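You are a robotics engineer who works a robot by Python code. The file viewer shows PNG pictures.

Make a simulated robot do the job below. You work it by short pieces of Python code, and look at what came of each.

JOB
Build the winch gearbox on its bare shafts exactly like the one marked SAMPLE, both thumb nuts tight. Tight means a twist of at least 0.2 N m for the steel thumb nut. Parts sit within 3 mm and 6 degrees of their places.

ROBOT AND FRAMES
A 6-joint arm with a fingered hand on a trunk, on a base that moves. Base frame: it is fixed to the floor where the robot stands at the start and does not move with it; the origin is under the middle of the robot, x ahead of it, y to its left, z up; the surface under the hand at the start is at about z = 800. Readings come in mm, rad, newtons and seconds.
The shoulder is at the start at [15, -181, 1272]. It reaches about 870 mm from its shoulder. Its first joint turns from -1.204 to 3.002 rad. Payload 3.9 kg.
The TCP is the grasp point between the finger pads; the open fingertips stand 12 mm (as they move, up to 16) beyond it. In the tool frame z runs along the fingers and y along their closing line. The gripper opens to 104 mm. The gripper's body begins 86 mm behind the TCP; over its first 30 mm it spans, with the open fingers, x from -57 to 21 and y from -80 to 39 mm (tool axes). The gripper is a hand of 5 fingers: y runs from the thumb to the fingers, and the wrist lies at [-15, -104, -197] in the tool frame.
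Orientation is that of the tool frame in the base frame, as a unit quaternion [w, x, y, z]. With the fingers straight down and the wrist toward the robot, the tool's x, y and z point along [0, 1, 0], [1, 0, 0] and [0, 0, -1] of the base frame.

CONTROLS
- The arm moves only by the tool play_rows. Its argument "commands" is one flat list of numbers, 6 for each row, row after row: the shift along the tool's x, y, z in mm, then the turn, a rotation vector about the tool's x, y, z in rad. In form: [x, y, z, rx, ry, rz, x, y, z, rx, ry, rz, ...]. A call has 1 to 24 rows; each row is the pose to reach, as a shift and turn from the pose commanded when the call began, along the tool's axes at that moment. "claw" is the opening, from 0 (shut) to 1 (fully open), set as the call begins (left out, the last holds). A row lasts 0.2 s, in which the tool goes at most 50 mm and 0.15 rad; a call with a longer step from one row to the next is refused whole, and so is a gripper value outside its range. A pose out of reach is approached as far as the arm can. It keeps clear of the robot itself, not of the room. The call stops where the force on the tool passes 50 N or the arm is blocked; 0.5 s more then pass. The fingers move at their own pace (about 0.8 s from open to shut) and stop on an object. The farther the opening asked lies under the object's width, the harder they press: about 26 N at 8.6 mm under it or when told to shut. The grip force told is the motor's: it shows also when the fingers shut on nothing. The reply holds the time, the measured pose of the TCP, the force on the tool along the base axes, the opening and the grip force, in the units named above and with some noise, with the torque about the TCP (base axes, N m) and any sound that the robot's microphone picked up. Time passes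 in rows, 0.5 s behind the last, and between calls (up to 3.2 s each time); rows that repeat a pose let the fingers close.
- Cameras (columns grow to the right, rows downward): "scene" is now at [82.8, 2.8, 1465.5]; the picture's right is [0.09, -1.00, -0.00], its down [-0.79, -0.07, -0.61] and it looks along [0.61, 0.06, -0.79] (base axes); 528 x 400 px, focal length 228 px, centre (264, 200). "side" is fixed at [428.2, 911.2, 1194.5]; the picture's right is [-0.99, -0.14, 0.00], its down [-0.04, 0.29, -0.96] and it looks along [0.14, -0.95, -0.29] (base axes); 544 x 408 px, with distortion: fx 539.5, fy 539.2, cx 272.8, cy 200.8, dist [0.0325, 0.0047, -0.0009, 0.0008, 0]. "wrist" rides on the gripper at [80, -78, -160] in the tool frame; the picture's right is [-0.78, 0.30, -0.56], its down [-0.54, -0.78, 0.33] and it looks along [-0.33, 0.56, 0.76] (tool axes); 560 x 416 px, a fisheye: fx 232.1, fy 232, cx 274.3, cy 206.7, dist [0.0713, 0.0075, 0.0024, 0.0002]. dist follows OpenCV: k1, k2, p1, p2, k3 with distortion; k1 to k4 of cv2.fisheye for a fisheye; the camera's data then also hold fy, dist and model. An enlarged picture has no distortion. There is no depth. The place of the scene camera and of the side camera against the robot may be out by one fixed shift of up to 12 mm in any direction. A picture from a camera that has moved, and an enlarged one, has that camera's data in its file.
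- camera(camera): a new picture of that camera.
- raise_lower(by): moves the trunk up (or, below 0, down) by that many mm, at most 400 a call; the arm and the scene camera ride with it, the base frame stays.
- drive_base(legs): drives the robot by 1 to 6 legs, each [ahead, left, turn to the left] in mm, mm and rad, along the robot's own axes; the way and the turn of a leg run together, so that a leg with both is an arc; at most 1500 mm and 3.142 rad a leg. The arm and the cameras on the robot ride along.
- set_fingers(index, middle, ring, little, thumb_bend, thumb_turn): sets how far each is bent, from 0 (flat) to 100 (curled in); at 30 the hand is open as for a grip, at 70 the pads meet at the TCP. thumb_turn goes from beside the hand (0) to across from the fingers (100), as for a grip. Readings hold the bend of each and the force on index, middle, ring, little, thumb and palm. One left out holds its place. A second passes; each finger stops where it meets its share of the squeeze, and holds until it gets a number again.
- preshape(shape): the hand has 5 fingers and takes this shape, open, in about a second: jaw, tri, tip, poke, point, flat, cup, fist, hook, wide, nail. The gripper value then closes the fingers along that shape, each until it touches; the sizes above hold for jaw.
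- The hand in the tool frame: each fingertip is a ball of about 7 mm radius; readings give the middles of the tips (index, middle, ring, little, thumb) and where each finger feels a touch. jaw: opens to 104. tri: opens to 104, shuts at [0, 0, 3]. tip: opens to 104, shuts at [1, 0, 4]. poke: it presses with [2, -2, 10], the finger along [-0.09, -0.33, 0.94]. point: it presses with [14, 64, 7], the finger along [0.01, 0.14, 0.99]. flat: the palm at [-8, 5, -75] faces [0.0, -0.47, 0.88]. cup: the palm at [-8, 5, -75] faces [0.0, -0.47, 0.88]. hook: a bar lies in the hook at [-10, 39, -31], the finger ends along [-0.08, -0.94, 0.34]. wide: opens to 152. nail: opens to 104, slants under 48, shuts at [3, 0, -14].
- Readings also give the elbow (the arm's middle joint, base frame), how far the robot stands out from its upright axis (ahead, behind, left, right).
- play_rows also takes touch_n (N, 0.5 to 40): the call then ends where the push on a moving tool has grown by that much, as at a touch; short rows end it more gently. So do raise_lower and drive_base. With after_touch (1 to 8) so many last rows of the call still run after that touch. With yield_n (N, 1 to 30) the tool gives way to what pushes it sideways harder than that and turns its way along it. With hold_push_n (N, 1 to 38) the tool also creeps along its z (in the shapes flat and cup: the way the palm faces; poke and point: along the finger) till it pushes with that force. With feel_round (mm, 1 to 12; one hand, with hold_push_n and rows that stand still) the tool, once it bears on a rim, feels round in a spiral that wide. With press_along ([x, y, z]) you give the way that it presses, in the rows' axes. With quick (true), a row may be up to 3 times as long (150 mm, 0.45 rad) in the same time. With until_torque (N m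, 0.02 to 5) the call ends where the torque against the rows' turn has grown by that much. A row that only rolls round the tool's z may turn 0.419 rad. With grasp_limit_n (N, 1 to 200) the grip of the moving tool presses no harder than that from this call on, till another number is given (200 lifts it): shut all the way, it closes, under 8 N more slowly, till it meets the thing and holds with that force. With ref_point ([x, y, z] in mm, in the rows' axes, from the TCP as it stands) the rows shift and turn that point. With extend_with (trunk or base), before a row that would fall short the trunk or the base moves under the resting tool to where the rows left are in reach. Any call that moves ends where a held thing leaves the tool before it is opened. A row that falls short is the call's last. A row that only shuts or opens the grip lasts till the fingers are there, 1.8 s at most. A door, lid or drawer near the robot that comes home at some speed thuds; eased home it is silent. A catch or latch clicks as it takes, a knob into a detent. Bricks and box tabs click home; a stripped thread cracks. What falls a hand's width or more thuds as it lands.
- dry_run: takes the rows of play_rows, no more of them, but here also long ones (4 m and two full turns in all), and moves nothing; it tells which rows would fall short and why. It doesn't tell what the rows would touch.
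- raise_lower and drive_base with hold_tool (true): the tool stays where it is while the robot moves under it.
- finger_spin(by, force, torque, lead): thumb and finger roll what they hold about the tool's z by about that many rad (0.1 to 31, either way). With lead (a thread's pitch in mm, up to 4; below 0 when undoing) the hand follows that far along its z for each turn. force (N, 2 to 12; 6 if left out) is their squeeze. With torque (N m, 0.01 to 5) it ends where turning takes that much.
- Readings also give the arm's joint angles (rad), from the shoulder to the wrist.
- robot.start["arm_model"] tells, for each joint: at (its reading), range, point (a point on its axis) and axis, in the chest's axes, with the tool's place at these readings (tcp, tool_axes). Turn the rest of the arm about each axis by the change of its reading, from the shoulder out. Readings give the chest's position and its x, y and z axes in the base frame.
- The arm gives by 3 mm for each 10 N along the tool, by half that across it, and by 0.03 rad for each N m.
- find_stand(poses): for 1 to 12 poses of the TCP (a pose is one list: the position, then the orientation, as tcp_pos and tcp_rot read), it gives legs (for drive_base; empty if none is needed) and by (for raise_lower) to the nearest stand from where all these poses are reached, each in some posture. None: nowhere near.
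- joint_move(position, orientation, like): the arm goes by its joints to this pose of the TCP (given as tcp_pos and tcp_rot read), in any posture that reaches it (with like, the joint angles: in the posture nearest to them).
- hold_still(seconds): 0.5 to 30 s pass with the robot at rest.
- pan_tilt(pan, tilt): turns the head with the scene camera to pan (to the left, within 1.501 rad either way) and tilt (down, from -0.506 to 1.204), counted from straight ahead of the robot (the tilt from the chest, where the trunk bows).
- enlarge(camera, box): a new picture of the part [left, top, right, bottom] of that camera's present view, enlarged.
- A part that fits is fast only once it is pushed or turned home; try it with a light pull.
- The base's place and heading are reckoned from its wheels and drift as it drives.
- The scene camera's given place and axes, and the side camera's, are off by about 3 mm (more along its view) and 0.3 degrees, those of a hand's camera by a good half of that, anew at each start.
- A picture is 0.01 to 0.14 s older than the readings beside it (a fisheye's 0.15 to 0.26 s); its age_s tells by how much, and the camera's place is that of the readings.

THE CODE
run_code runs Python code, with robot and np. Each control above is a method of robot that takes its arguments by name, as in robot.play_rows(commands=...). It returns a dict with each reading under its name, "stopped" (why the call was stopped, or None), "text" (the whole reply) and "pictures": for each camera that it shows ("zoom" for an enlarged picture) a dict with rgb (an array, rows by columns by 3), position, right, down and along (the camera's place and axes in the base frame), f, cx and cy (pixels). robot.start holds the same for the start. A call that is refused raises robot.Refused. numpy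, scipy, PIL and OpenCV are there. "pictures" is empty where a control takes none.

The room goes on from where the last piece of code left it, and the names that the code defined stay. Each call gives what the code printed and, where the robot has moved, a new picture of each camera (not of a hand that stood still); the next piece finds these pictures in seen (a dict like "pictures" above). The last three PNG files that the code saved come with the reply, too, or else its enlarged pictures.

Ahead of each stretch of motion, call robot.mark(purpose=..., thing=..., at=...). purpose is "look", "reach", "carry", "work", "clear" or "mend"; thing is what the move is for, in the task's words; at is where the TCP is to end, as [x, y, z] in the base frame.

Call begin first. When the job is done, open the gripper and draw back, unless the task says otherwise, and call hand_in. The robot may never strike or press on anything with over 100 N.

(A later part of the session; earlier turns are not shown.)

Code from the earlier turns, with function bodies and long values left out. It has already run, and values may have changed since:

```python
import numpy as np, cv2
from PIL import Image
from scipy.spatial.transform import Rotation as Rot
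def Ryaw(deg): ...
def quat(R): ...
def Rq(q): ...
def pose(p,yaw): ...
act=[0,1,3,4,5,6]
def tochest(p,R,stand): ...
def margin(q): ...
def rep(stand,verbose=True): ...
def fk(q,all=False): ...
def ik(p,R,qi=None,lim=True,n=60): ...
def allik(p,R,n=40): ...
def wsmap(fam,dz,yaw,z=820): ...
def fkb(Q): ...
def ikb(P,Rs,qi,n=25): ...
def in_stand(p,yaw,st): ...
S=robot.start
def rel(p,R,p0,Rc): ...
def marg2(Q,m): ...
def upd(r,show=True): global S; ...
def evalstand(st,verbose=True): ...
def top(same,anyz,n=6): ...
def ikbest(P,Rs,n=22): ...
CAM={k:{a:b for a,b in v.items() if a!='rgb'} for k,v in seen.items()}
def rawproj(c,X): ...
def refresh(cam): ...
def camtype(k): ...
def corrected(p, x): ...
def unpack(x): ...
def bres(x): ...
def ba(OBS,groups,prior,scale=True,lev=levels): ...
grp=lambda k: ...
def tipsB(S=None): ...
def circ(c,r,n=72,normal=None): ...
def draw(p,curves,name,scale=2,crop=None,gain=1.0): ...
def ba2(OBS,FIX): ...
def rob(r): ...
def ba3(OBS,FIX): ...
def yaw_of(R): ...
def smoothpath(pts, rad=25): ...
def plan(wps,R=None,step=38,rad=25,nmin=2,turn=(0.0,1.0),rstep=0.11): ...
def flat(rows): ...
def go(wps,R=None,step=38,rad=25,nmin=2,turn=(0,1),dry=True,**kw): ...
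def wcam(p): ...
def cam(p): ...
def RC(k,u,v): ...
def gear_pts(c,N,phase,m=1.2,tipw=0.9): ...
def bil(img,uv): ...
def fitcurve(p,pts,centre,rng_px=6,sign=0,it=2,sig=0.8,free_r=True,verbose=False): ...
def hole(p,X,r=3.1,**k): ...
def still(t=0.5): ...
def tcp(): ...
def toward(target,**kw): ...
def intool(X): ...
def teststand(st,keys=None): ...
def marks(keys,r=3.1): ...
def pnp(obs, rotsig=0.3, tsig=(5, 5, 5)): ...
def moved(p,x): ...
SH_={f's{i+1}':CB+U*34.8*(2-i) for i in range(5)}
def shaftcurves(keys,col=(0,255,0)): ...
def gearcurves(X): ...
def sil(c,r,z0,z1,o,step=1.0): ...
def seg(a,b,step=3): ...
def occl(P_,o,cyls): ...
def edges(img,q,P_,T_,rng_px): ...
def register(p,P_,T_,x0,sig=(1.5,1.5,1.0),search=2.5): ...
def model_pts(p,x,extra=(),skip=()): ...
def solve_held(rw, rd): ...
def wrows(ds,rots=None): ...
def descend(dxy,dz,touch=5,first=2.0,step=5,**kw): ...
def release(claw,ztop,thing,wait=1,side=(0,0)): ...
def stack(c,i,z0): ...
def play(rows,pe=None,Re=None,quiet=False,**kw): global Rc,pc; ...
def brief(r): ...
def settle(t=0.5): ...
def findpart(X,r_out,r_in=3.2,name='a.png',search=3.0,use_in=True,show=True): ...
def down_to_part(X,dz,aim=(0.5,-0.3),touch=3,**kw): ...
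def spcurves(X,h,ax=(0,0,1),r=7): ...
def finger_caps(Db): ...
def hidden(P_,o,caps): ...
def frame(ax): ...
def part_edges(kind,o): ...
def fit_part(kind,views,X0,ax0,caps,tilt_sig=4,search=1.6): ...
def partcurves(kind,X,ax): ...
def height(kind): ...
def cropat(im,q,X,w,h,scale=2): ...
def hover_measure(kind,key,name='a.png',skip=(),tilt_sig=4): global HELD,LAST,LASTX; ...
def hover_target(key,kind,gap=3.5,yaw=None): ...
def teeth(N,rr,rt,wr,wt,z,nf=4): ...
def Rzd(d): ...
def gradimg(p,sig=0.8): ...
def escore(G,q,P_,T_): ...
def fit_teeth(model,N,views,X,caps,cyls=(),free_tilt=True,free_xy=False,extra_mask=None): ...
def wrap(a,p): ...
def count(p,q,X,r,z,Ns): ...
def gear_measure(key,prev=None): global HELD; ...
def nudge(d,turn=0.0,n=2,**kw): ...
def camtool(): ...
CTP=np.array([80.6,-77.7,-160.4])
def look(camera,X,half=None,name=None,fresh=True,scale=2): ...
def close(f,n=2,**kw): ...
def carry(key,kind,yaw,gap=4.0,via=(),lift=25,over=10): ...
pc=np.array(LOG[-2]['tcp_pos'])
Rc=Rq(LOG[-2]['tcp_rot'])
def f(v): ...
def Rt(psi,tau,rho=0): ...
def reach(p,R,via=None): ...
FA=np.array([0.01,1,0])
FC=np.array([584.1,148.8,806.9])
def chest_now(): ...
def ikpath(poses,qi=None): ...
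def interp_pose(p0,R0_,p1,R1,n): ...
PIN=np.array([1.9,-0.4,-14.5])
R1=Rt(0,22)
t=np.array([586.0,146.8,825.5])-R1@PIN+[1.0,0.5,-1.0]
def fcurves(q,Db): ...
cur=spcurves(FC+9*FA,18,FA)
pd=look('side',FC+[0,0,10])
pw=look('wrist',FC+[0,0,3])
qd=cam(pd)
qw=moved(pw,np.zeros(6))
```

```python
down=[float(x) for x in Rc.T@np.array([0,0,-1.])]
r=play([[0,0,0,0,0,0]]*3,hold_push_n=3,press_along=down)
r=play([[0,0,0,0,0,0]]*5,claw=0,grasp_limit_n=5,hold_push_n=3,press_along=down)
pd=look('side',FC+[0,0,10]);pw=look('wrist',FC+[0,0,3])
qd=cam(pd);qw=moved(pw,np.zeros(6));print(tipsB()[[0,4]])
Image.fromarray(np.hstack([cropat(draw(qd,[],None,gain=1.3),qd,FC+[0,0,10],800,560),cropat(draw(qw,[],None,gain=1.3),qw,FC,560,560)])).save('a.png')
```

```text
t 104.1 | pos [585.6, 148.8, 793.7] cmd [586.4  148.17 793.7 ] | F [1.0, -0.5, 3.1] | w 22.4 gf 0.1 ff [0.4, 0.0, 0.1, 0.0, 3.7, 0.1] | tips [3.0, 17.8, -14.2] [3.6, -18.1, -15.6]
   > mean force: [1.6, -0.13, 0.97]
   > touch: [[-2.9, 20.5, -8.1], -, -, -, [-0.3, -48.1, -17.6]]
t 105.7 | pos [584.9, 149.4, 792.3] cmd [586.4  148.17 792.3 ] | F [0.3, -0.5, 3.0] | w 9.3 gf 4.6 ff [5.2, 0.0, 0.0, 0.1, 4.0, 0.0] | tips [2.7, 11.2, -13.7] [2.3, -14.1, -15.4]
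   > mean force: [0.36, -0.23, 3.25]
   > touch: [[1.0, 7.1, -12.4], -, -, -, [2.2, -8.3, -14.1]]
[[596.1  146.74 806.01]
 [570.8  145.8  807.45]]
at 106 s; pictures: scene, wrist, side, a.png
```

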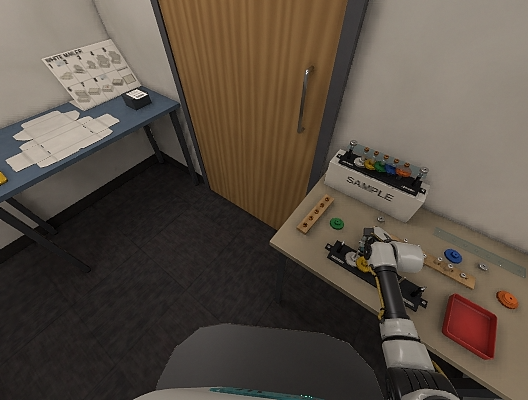

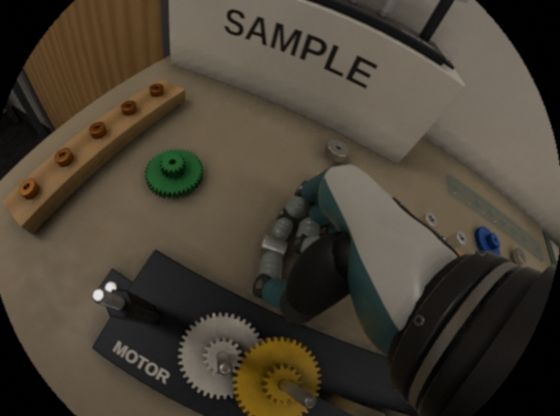

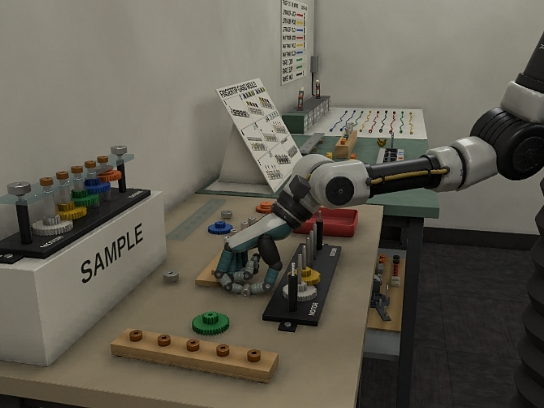

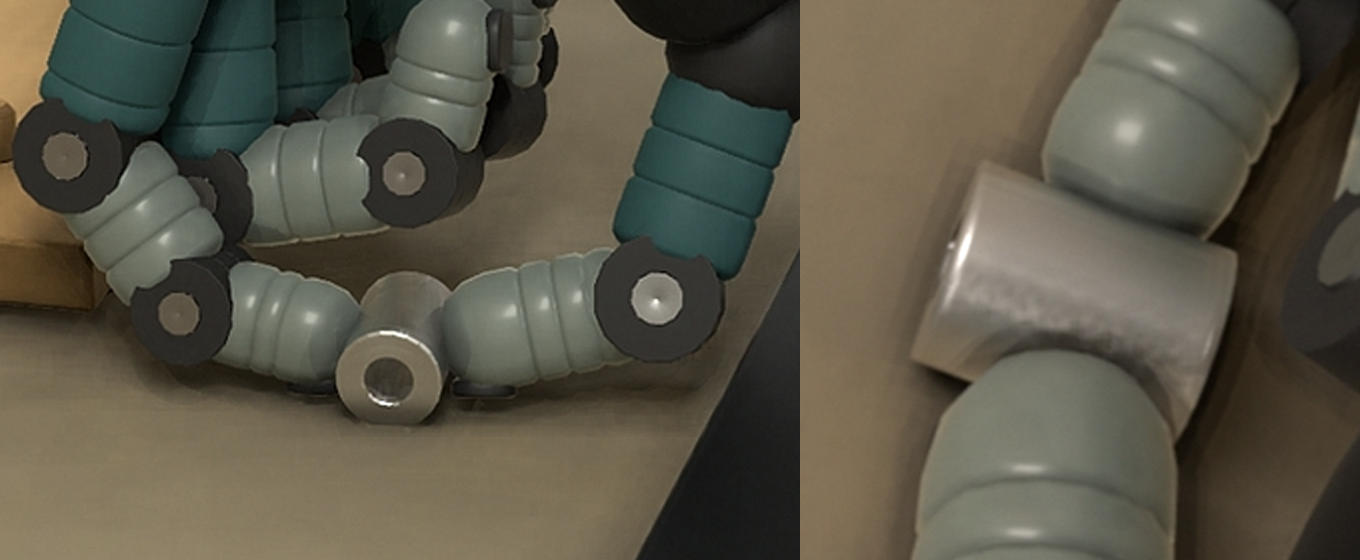

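```python
pc=np.array([585.8,148.8,792.0])
r=play(wrows([[0,0,3],[0,0,8],[0,0,12]]))
for i in range(2):
    r=settle();print(r['finger forces'],r['fingertips'][0],r['fingertips'][4],r.get('touch'))
pd=look('side',FC+[0,0,20]);pw=look('wrist',FC+[0,0,13])
qd=cam(pd);qw=moved(pw,np.zeros(6))
Image.fromarray(np.hstack([cropat(draw(qd,[],None,gain=1.3),qd,FC+[0,0,15],800,560),cropat(draw(qw,[],None,gain=1.3),qw,FC+[0,0,10],560,560)])).save('a.png')
```

```text
t 107.3 | pos [585.6, 150.8, 803.7] cmd [585.8 148.8 804. ] | F [0.0, 0.4, -0.6] | w 8.3 gf 2.8 ff [3.0, 0.0, 0.0, 0.1, 2.9, 0.0] | tips [3.2, 10.9, -12.1] [2.4, -13.1, -15.4]
   > touch: [[3.7, 6.5, -12.2], -, -, -, [2.9, -7.0, -14.8]]
[3.0, 0.0, 0.1, 0.0, 3.0, 0.0] [3.2, 10.9, -12.1] [2.4, -13.1, -15.4] [[2.2, 6.2, -13.3], None, None, None, [3.6, -7.3, -14.2]]
[3.0, 0.0, 0.0, 0.0, 3.0, 0.0] [3.2, 10.9, -12.1] [2.4, -13.1, -15.4] [[2.8, 5.6, -12.9], None, None, None, [3.1, -7.1, -14.6]]
at 108 s; pictures: scene, wrist, side, a.png
```

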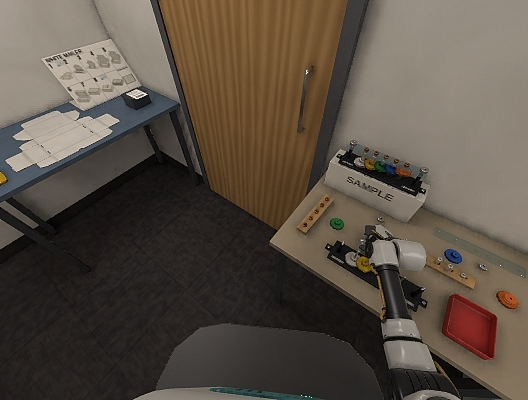

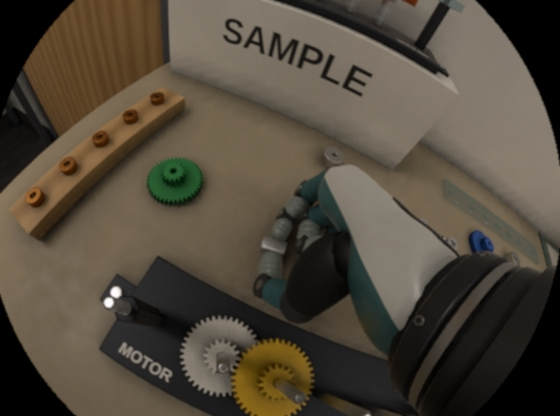

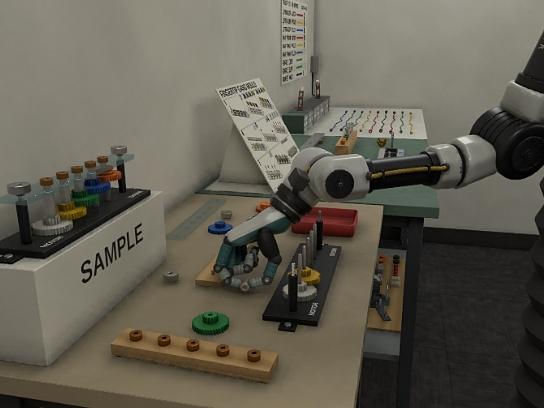

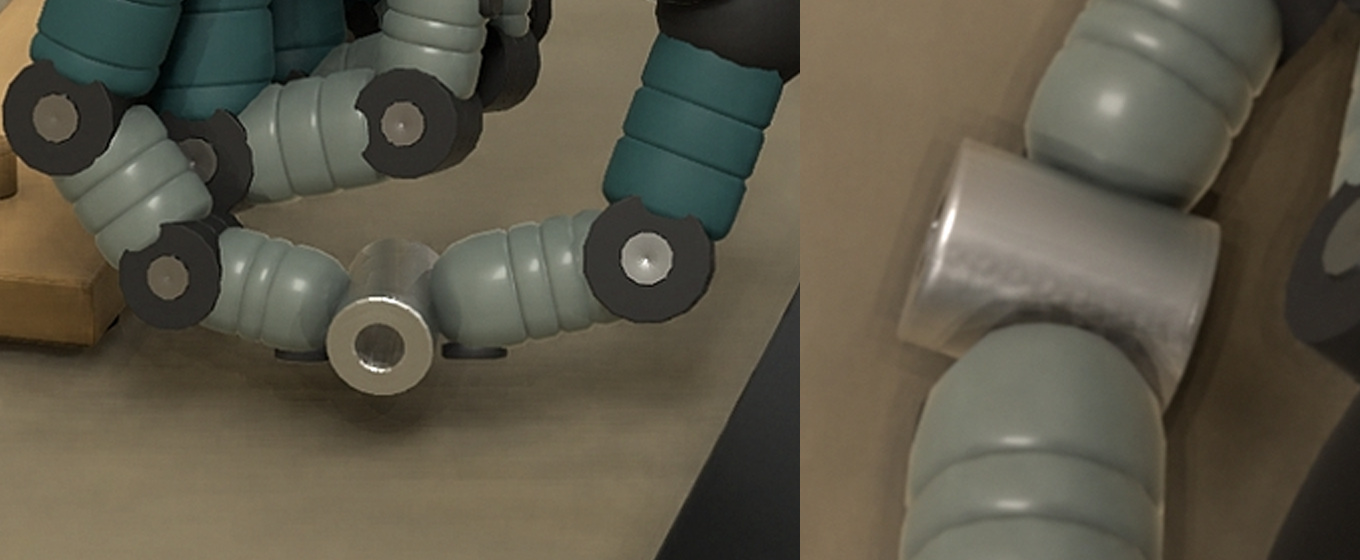

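```python
PIN=np.array([2.8,-0.7,-13.8])
def pinch_path(wps,Rfun,n,pin,rad=15):
    p0=pc+Rc@pin;D_=smoothpath([p0]+list(wps),rad);s=np.r_[0,np.cumsum(np.linalg.norm(np.diff(D_,axis=0),axis=1))]
    w=np.minimum(1,np.minimum((np.arange(n)+0.7)/2.7,(n-np.arange(n)-0.5)/3.0));f=np.cumsum(w)/w.sum();rows=[]
    for t in f:
        p=np.array([np.interp(t*s[-1],s,D_[:,k]) for k in range(3)]);R=Rfun(t);rows.append(rel(p-R@pin,R,pc,Rc))
    return rows
rows=pinch_path([[592,147,838],[652,88,839],[652,88,833]],lambda t: Rt(0,22-72*min(1,t/0.92)),17,PIN,rad=12)
print(np.abs(np.diff(np.array(rows)[:,4])).max())
d=robot.dry_run(commands=flat(rows));print(d['text'])
if 'every row' in d['text']:
    r=play(rows);settle()
    Pp=tcp()+Rq(S['tcp_rot'])@PIN;print(Pp)
    pd=look('side',Pp,name='a.png',scale=1);pw=look('wrist',Pp,half=60,name='b.png',scale=1);ps=look('scene',Pp,name='c.png',scale=1)
```

```text
0.09492809764078658
every row is in reach
fingertips at the last pose, as now bent (base frame): [[664.0, 88.0, 833.0], [649.0, 112.0, 867.0], [647.0, 108.0, 885.0], [647.0, 104.0, 898.0], [640.0, 89.0, 834.0]]
t 112.1 | pos [654.5, 76.3, 826.8] cmd [652.7   75.63 826.27] | F [-0.4, -0.3, -0.5] | w 8.7 gf 3.0 ff [2.7, 0.0, 0.0, 0.1, 2.6, 0.0] | tips [2.7, 10.2, -13.5] [3.1, -13.1, -14.7]
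   > touch: [[2.7, 5.4, -13.8], -, -, -, [2.9, -8.0, -16.3]]
[653.6   87.86 833.34]
at 113 s; pictures: scene, wrist, side, a.png, b.png, c.png
```

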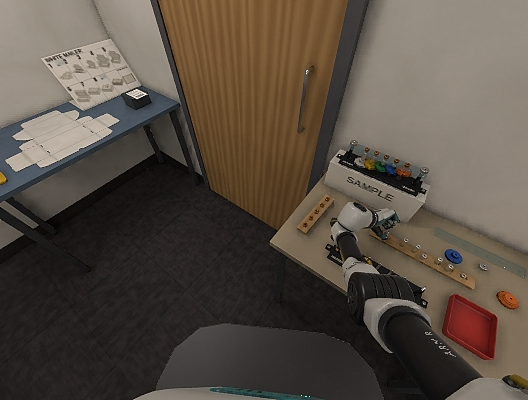

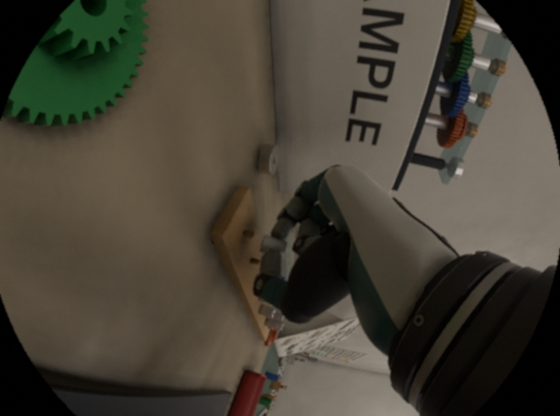

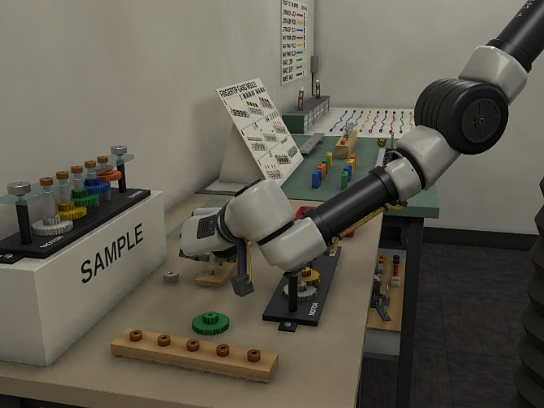

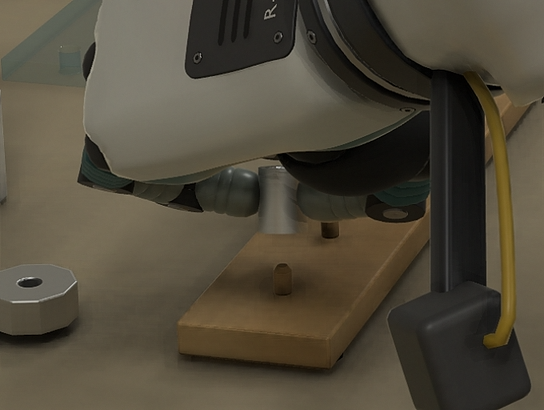

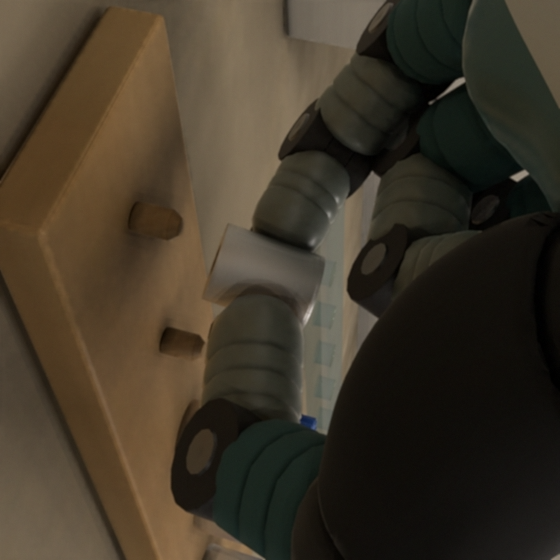

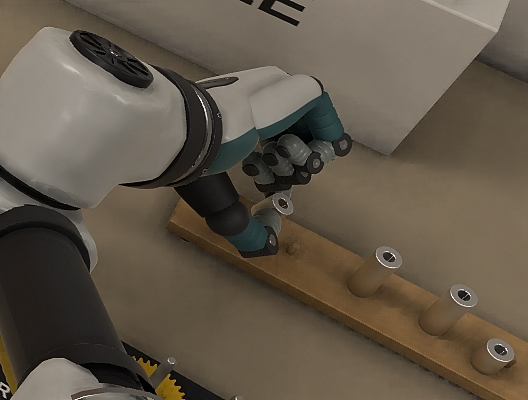

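```python
c,A=chest_now();p_,R_,pts,axs=fk(np.array(S['joint angles']),True)
W_=pts@A.T+c;Ax=axs@A.T;print(W_,Ax,A@p_+c,tcp())
d=W_[4]-W_[3];foot=W_[3]+Ax[3]*(d@Ax[3]);print('forearm end',foot,'wrist',W_[4])
pd=look('side',[520,215,900],half=70);ps=look('scene',[520,215,900],half=50)
cur=[circ(SH_['pM'],3,20),(foot,(255,0,0)),(W_[4],(255,255,0)),(circ(foot,42,60,normal=foot-CAM['side']['position']),(255,0,0))]
draw(cam(pd),cur,'a.png',gain=1.3);Image.fromarray(ps['rgb']).save('b.png')
```

```text
[[  58.1   108.87 1341.7 ]
 [  88.52   46.16 1341.75]
 [ 281.2   126.36 1083.31]
 [ 346.98  154.33 1011.3 ]
 [ 547.02  218.66  965.28]
 [ 580.37  185.17  937.2 ]] [[ 0.44 -0.9   0.  ]
 [-0.75 -0.36 -0.56]
 [ 0.42 -0.91  0.03]
 [ 0.81  0.36 -0.47]
 [ 0.55 -0.15  0.82]
 [ 0.61 -0.61 -0.51]] [652.79  77.75 827.45] [654.4  75.5 826.6]
forearm end [513.33 227.79 914.38] wrist [547.02 218.66 965.28]
at 113 s; pictures: a.png, b.png
```

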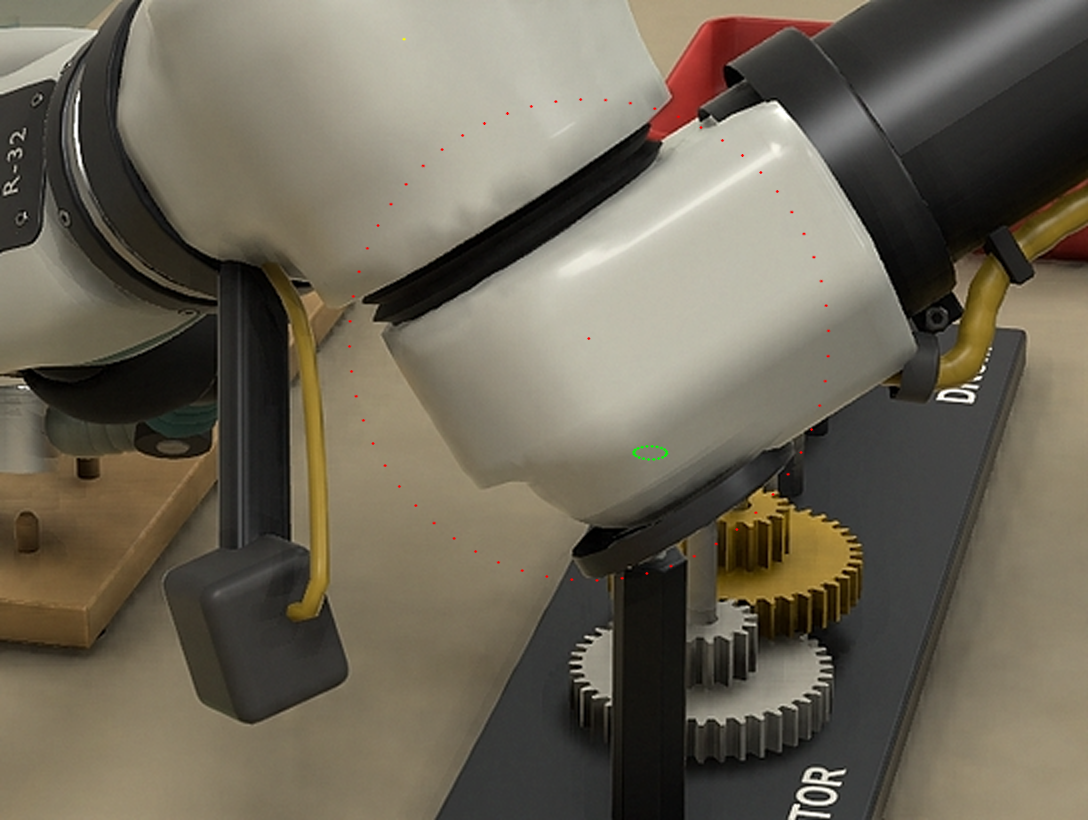

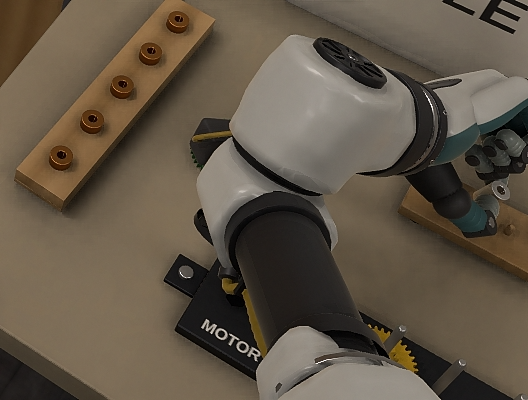

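```python
def wrist_clear(q):
    c,A=chest_now();p_,R_,pts,axs=fk(q,True);W_=pts@A.T+c;Ax=axs@A.T
    foot=W_[3]+Ax[3]*((W_[4]-W_[3])@Ax[3]);best=1e9
    for k,tip in SH_.items():
        for a,b,r in ((W_[3],foot,32),(foot-Ax[4]*12,W_[4],33)):
            t=np.clip((tip-a)@(b-a)/((b-a)@(b-a)),0,1);best=min(best,np.linalg.norm(tip-a-t*(b-a))-r-3)
    return round(best,1)
print('now',wrist_clear(np.array(S['joint angles'])))
for psi,tau,P_ in [(-8,-50,[655,90,824]),(-12,-50,[655,90,824]),(-15,-50,[655,90,824]),(-12,-47,[655,90,824])]:
    R=Rt(psi,tau);p=np.array(P_)-R@PIN;o=ikpath(interp_pose(pc,Rc,p,R,4))
    print(psi,tau,o[-1][0],[wrist_clear(q) for q,_ in o],reach(p,R))
```

```text
now -7.4
-8 -50 [ 0.9   0.04  0.    0.03 -1.29 -1.03  1.14] [np.float64(-7.5), np.float64(-6.5), np.float64(7.0), np.float64(45.3)] row 1: joint 3 at its end (1 is at the shoulder); short by 3.0 mm and 
-12 -50 [ 0.89  0.03  0.    0.03 -1.21 -1.1   1.09] [np.float64(-6.0), np.float64(-4.7), np.float64(49.7), np.float64(41.9)] row 1: joint 3 at its end (1 is at the shoulder); short by 5.0 mm and 
-15 -50 [ 0.94  0.03  0.    0.03 -1.2  -1.13  1.14] [np.float64(-4.9), np.float64(20.5), np.float64(69.6), np.float64(71.2)] row 1: joint 3 at its end (1 is at the shoulder); short by 6.0 mm and 
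-12 -47 [ 0.93  0.04  0.    0.03 -1.23 -1.03  1.17] [np.float64(-5.2), np.float64(-1.9), np.float64(25.8), np.float64(64.2)] row 1: joint 3 at its end (1 is at the shoulder); short by 5.0 mm and
at 113 s; pictures: scene, wrist, side
```

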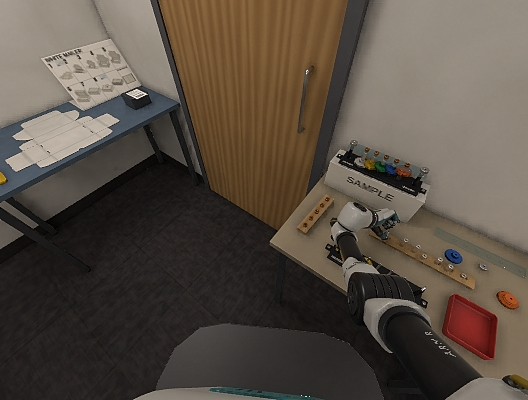

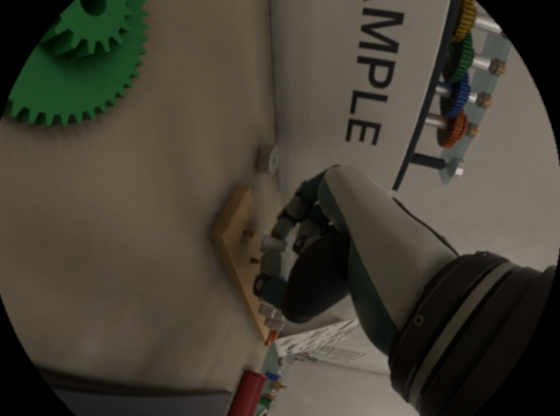

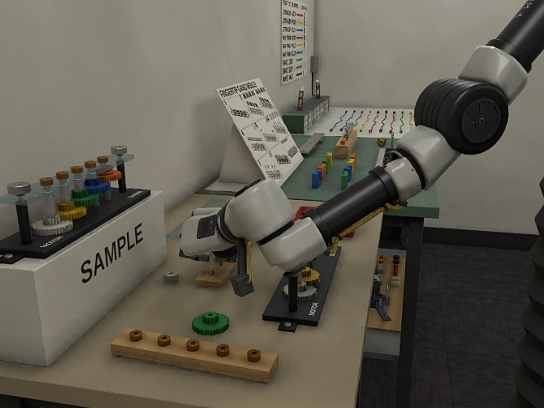

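```python
def NAILCAPS(i,th): return [(i,i+[0,18,-2],7.0),(i+[0,18,-2],i+[0,33,-23],8.5),(th,th+[0,-20,-1],8.2),(th+[0,-20,-1],th+[0,-19,-40],10),(th+[0,-19,-40],th+[0,-10,-75],17)]
R=Rq(S['tcp_rot']);Pp=tcp()+R@PIN
pd=look('side',Pp);pw=look('wrist',Pp);qd=cam(pd);qw=moved(pw,np.zeros(6))
ax0=-R@np.array([np.cos(np.radians(22)),0,np.sin(np.radians(22))]);print(ax0)
X,ax,slide,pts=fit_part(('spacer',18),[(pw,qw),(pd,qd)],Pp+ax0*7.5,ax0,finger_caps(np.zeros(3)),tilt_sig=8,search=2.5)
print(X,ax,np.degrees(np.arccos(ax[2])),slide,[m.mean() for _,m in pts])
Image.fromarray(np.hstack([cropat(draw(qd,spcurves(X,18,ax),None,gain=1.5),qd,Pp,400,400),cropat(draw(qw,spcurves(X+slide,18,ax),None,gain=1.8),qw,Pp,500,400)])).save('a.png')
print(S['joint angles'])
for psi in (-15,-10,-5,0,5):
  for tau in (-48,-44,-41):
    out=[]
    for P_ in ([652,88,824],[640,88,824],[650,52,824],[636,120,824],[600,100,812],[625,160,812]):
        R=Rt(psi,tau);p=np.array(P_)-R@PIN;o=ikpath(interp_pose(pc,Rc,p,R,4))
        out.append((round(o[-1][0][3],2) if o[-1][1] else None,wrist_clear(o[-1][0])))
    print(psi,tau,[(float(a) if a else a,float(b)) for a,b in out])
```

```text
[ 0.   -0.31  0.95]
[653.63  82.6  838.57] [ 0.01 -0.29  0.96] 17.022068290024375 [ 0.04 -0.09  0.63] [np.float64(0.5113636363636364), np.float64(0.7166666666666667)]
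[0.59, 0.035, 0.0, 0.492, -1.173, -1.031, 0.757]
-15 -48 [(None, 76.1), (None, 50.5), (None, 35.5), (None, 93.0), (0.37, 17.1), (None, 109.5)]
-15 -44 [(None, 55.2), (0.17, 9.7), (0.22, 4.5), (None, 55.7), (0.52, 16.3), (None, 97.4)]
-15 -41 [(None, 16.2), (0.35, 13.0), (0.38, 9.4), (0.19, 32.1), (0.61, 16.0), (None, 93.1)]
-10 -48 [(None, 35.4), (0.22, -0.4), (0.27, -9.0), (None, 40.4), (0.53, 13.7), (None, 72.7)]
-10 -44 [(0.22, 4.7), (0.41, 3.5), (0.44, -1.8), (0.28, 26.1), (0.64, 13.5), (None, 76.4)]
-10 -41 [(0.37, 8.7), (0.51, 6.3), (0.53, 4.0), (0.42, 27.3), (0.71, 13.8), (None, 50.6)]
-5 -48 [(0.27, -7.3), (0.43, -6.5), (0.46, -14.3), (0.31, 19.9), (0.64, 11.7), (None, 65.0)]
-5 -44 [(0.43, -2.0), (0.55, -3.0), (0.57, -5.7), (0.47, 20.9), (0.73, 12.4), (0.21, 48.8)]
-5 -41 [(0.52, 2.1), (0.63, 0.5), (0.64, 1.3), (0.55, 21.6), (0.8, 13.5), (0.36, 48.7)]
0 -48 [(0.46, -14.4), (0.57, -11.7), (0.59, -14.3), (0.49, 15.1), (0.74, 12.0), (0.24, 45.7)]
0 -44 [(0.56, -8.5), (0.66, -7.6), (0.68, -5.4), (0.59, 15.7), (0.82, 13.6), (0.42, 44.7)]
0 -41 [(0.63, -3.2), (0.72, -3.0), (0.73, 2.1), (0.66, 16.6), (0.87, 15.2), (0.51, 43.6)]
5 -48 [(0.59, -19.3), (0.68, -13.0), (0.69, -8.0), (0.61, 10.4), (0.82, 14.8), (0.44, 40.9)]
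5 -44 [(0.67, -12.1), (0.75, -8.4), (0.76, -0.6), (0.69, 11.5), (0.89, 17.1), (0.55, 39.4)]
5 -41 [(0.72, -5.6), (0.8, -3.3), (0.81, 6.4), (0.75, 12.8), (0.94, 19.0), (0.62, 38.4)]
at 113 s; pictures: a.png
```

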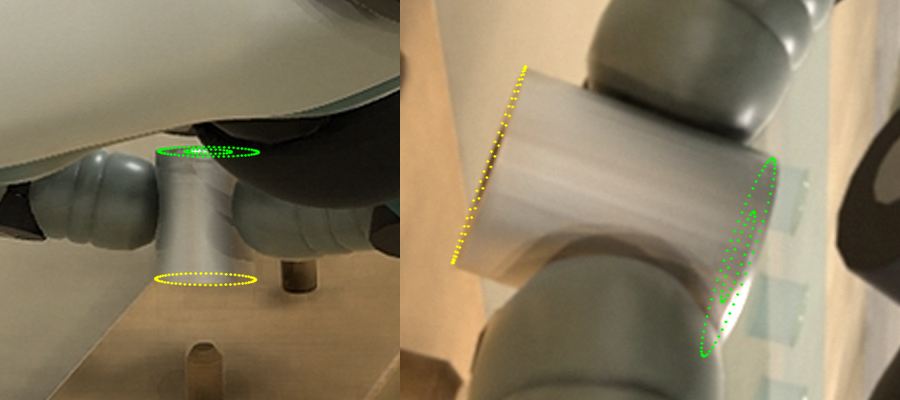

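```python
rows=pinch_path([[651,92,842],[640,135,842],[615,166,832],[615,166,817]],lambda t: Rt(0,-50+4*min(1,t/0.4)),10,PIN,rad=10)
poses=[(pc+Rc@np.array(r_[:3]),Rc@Rot.from_rotvec(r_[3:]).as_matrix()) for r_ in rows]
o=ikpath(poses);print([(float(wrist_clear(q)),round(float(q[3]),2),ok) for q,ok in o])
d=robot.dry_run(commands=flat(rows));print(d['text'][:200])
cl=[wrist_clear(q) for q,_ in o]
if 'every row' in d['text'] and min(cl)>-7.4:
    r=play(rows);settle()
    Pp=tcp()+Rq(S['tcp_rot'])@PIN;print(Pp)
    pw=look('wrist',Pp,half=60,name='b.png',scale=1)
```

```text
[(-4.3, 0.51, True), (5.7, 0.56, True), (17.3, 0.58, True), (28.8, 0.59, True), (39.2, 0.58, True), (48.5, 0.58, True), (58.1, 0.58, True), (60.9, 0.54, True), (57.8, 0.48, True), (56.6, 0.46, True)]
every row is in reach
fingertips at the last pose, as now bent (base frame): [[627.0, 167.0, 817.0], [612.0, 187.0, 852.0], [610.0, 181.0, 870.0], [609.0, 177.0, 881.0], [603.0, 168.0, 818.0]]
t 115.3 | pos [617.2, 155.6, 808.6] cmd [615.7  154.13 809.43] | F [0.2, -0.2, 1.2] | w 9.4 gf 3.1 ff [3.2, 0.0, 0.0, 0.1, 3.2, 0.1] | tips [3.7, 10.0, -14.2] [3.3, -13.4, -15.4]
   > touch: [[4.8, 5.2, -14.0], -, -, -, [4.5, -8.8, -15.1]]
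[616.39 167.5  816.03]
at 116 s; pictures: scene, wrist, side, b.png
```

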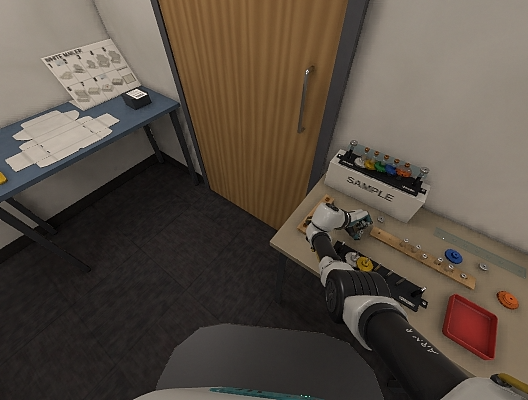

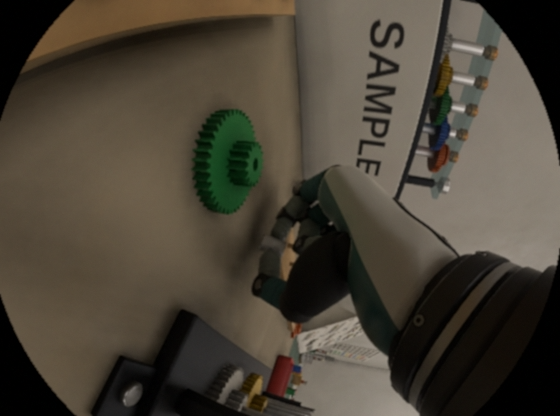

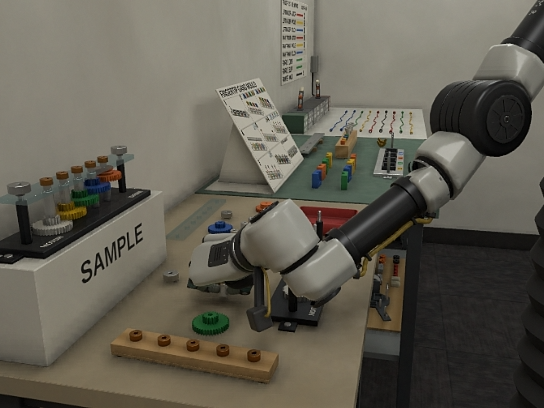

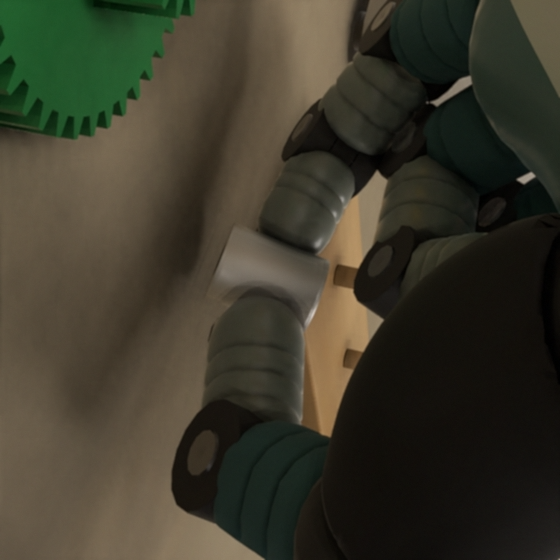

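```python
import time
PIN=np.array([2.8,-0.7,-13.8])
X=tcp()+Rq(S['tcp_rot'])@PIN
print(X, S['finger forces'])
look('side',X,35,'a.png')
look('wrist',X,None,'b.png')
look('scene',X,60,'c.png')
```

```text
[616.39 167.5  816.03] [3.0, 0.0, 0.1, 0.0, 3.0, 0.1]
at 116 s; pictures: a.png, b.png, c.png
```

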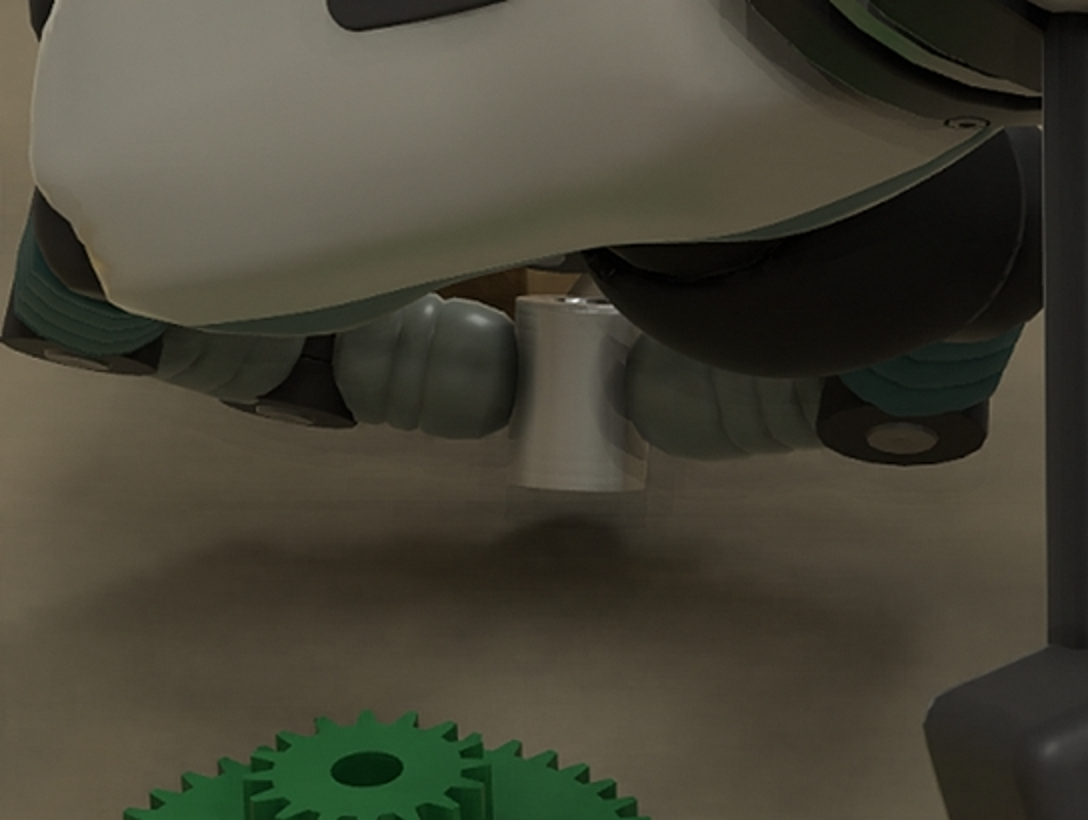

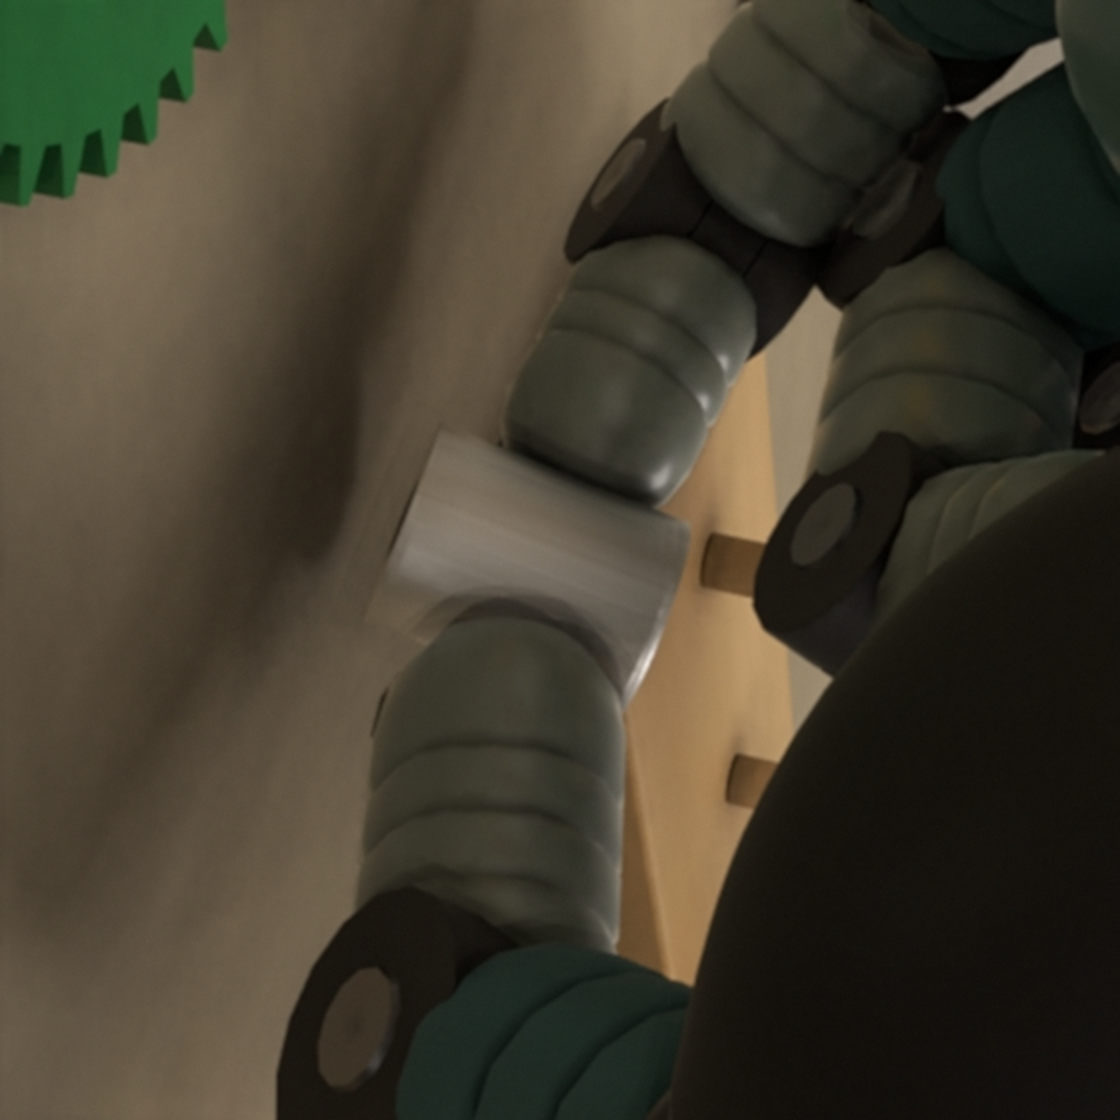

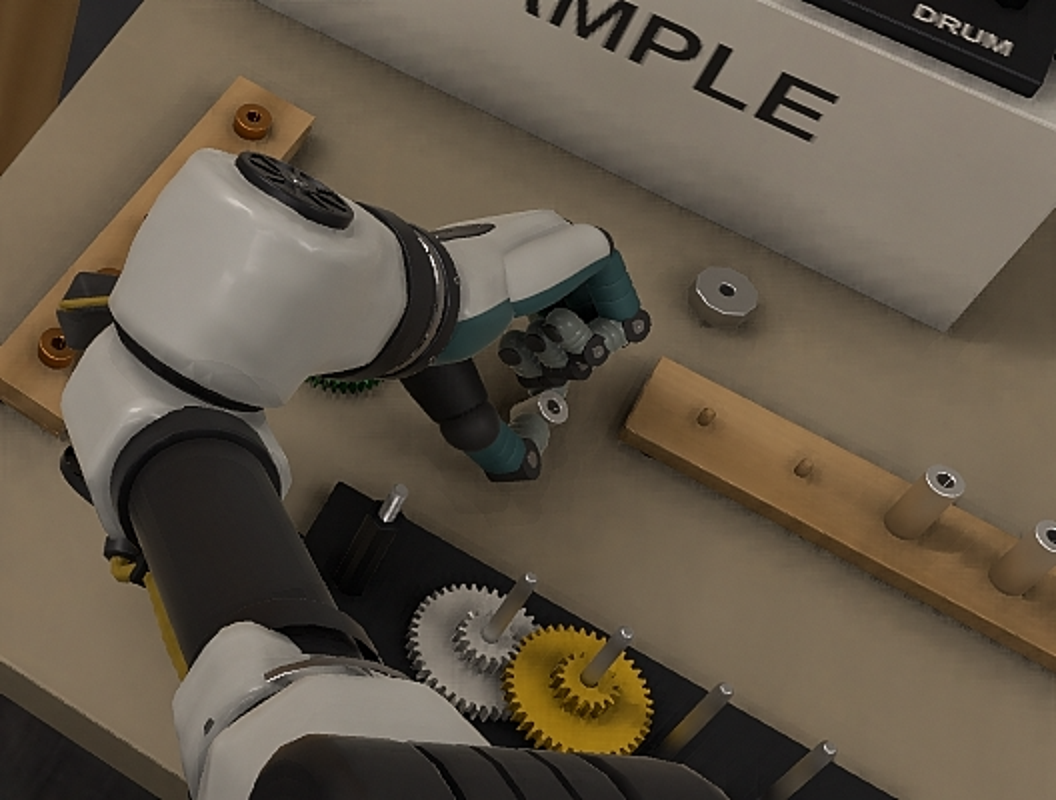

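```python
robot.mark(purpose='mend',thing='18 mm spacer',at=[float(pc[0]),float(pc[1]),float(pc[2]-5)])
r=play(wrows([[0,0,-z] for z in (1.5,3,4,5,6)]),touch_n=1.5)
settle()
print(S['finger forces'],S['mean force'])
X=tcp()+Rq(S['tcp_rot'])@PIN;print(X)
look('side',X,35,'a.png')
look('wrist',X,None,'b.png')
```

```text
t 117.4 | pos [615.5, 154.2, 805.2] cmd [615.7  154.13 806.13] | F [0.9, -0.1, 1.0] | w 9.4 gf 3.0 ff [3.2, 0.1, 0.0, 0.0, 3.1, 0.1] | tips [4.2, 9.2, -14.1] [3.3, -13.4, -15.4]
   > touch: [[3.9, 5.4, -13.9], -, -, -, [3.6, -8.1, -15.3]]
   > stopped in row 5: the force on the tool changed by as much as was asked; the commanded pose now lies on the row's line, as far along as the tool got
[2.9, 0.0, 0.0, 0.0, 2.6, 0.0] [-0.36, 0.15, 0.65]
[614.69 166.2  812.73]
at 118 s; pictures: scene, wrist, side, a.png, b.png
```

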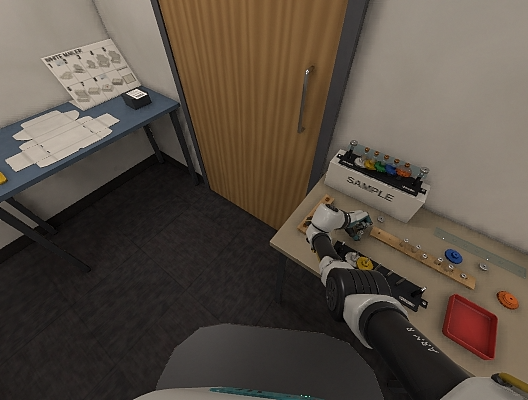

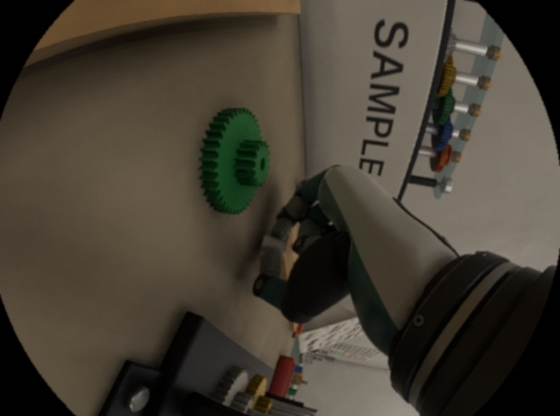

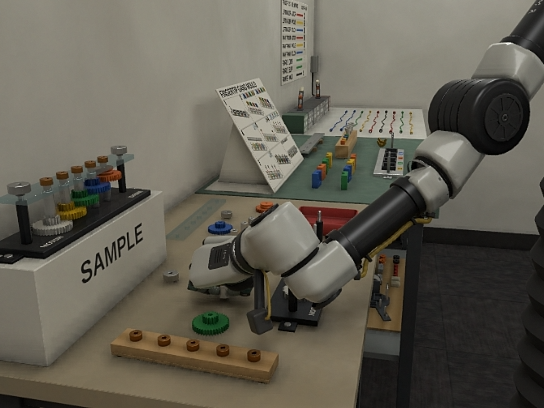

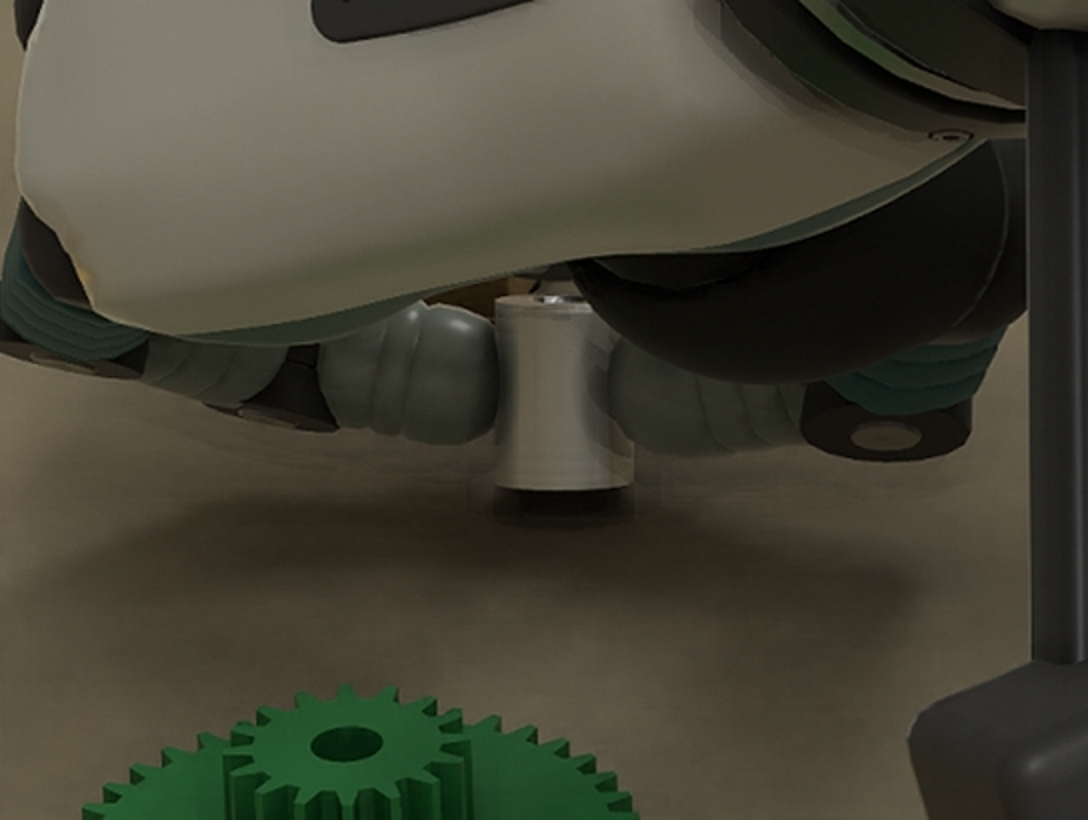

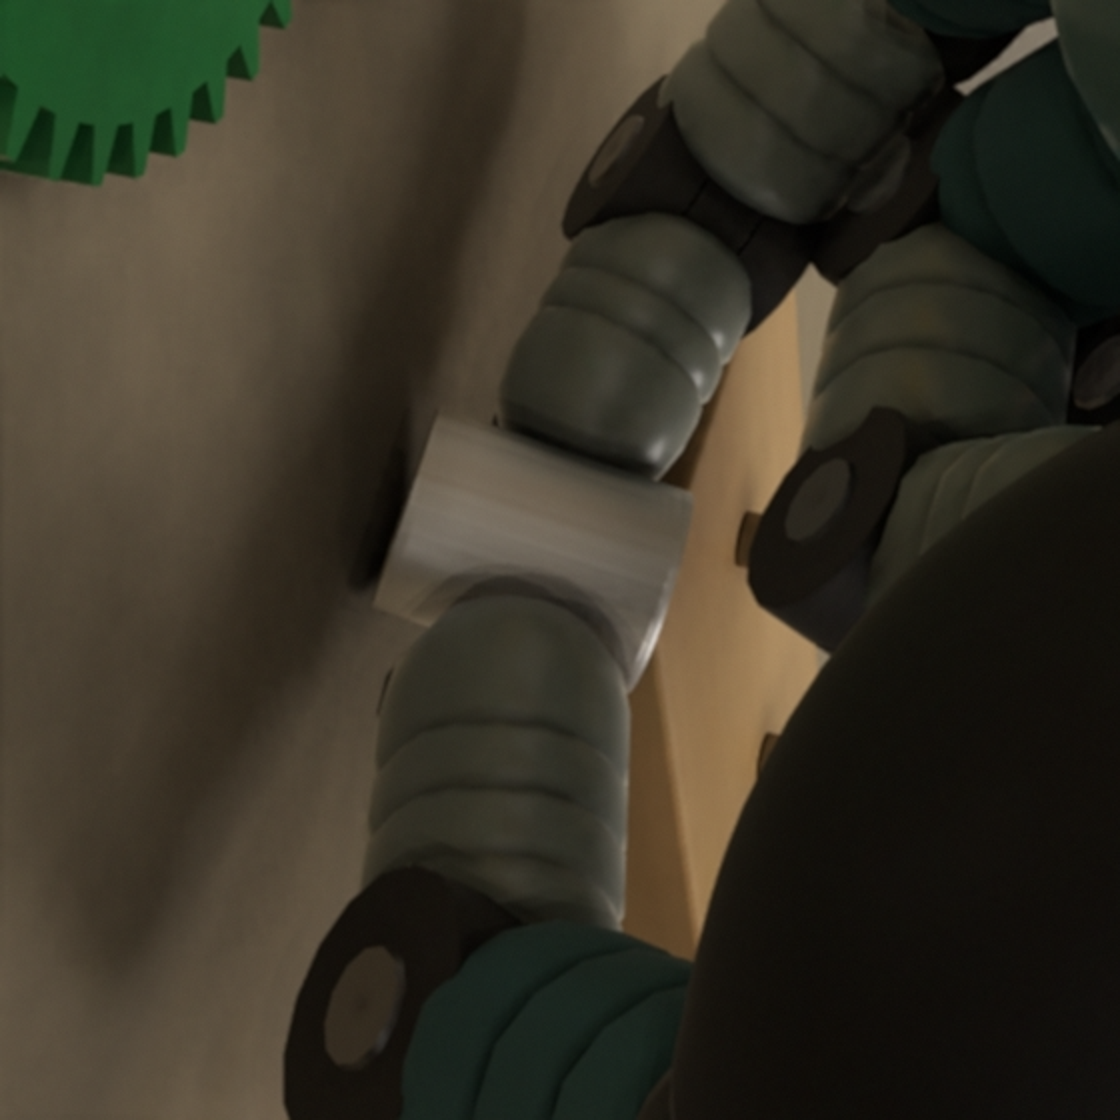

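```python
r=play([[0,0,0,0,0,0]]*2,claw=0.19)
print(S['finger forces'],S['force'] if 'force' in S else None)
look('side',X,35,'a.png')
look('wrist',X,None,'b.png')
```

```text
t 119.8 | pos [615.4, 154.2, 805.1] cmd [615.7  154.13 806.13] | F [0.1, 0.0, -0.1] | w 19.4 gf 0.1 ff [0.1, 0.1, 0.0, 0.1, 0.0, 0.0] | tips [2.7, 17.1, -13.4] [3.4, -17.7, -14.6]
   > mean force: [0.21, 0.09, 0.11]
[0.1, 0.1, 0.0, 0.1, 0.0, 0.0] [0.1, 0.0, -0.1]
at 120 s; pictures: scene, wrist, side, a.png, b.png
```

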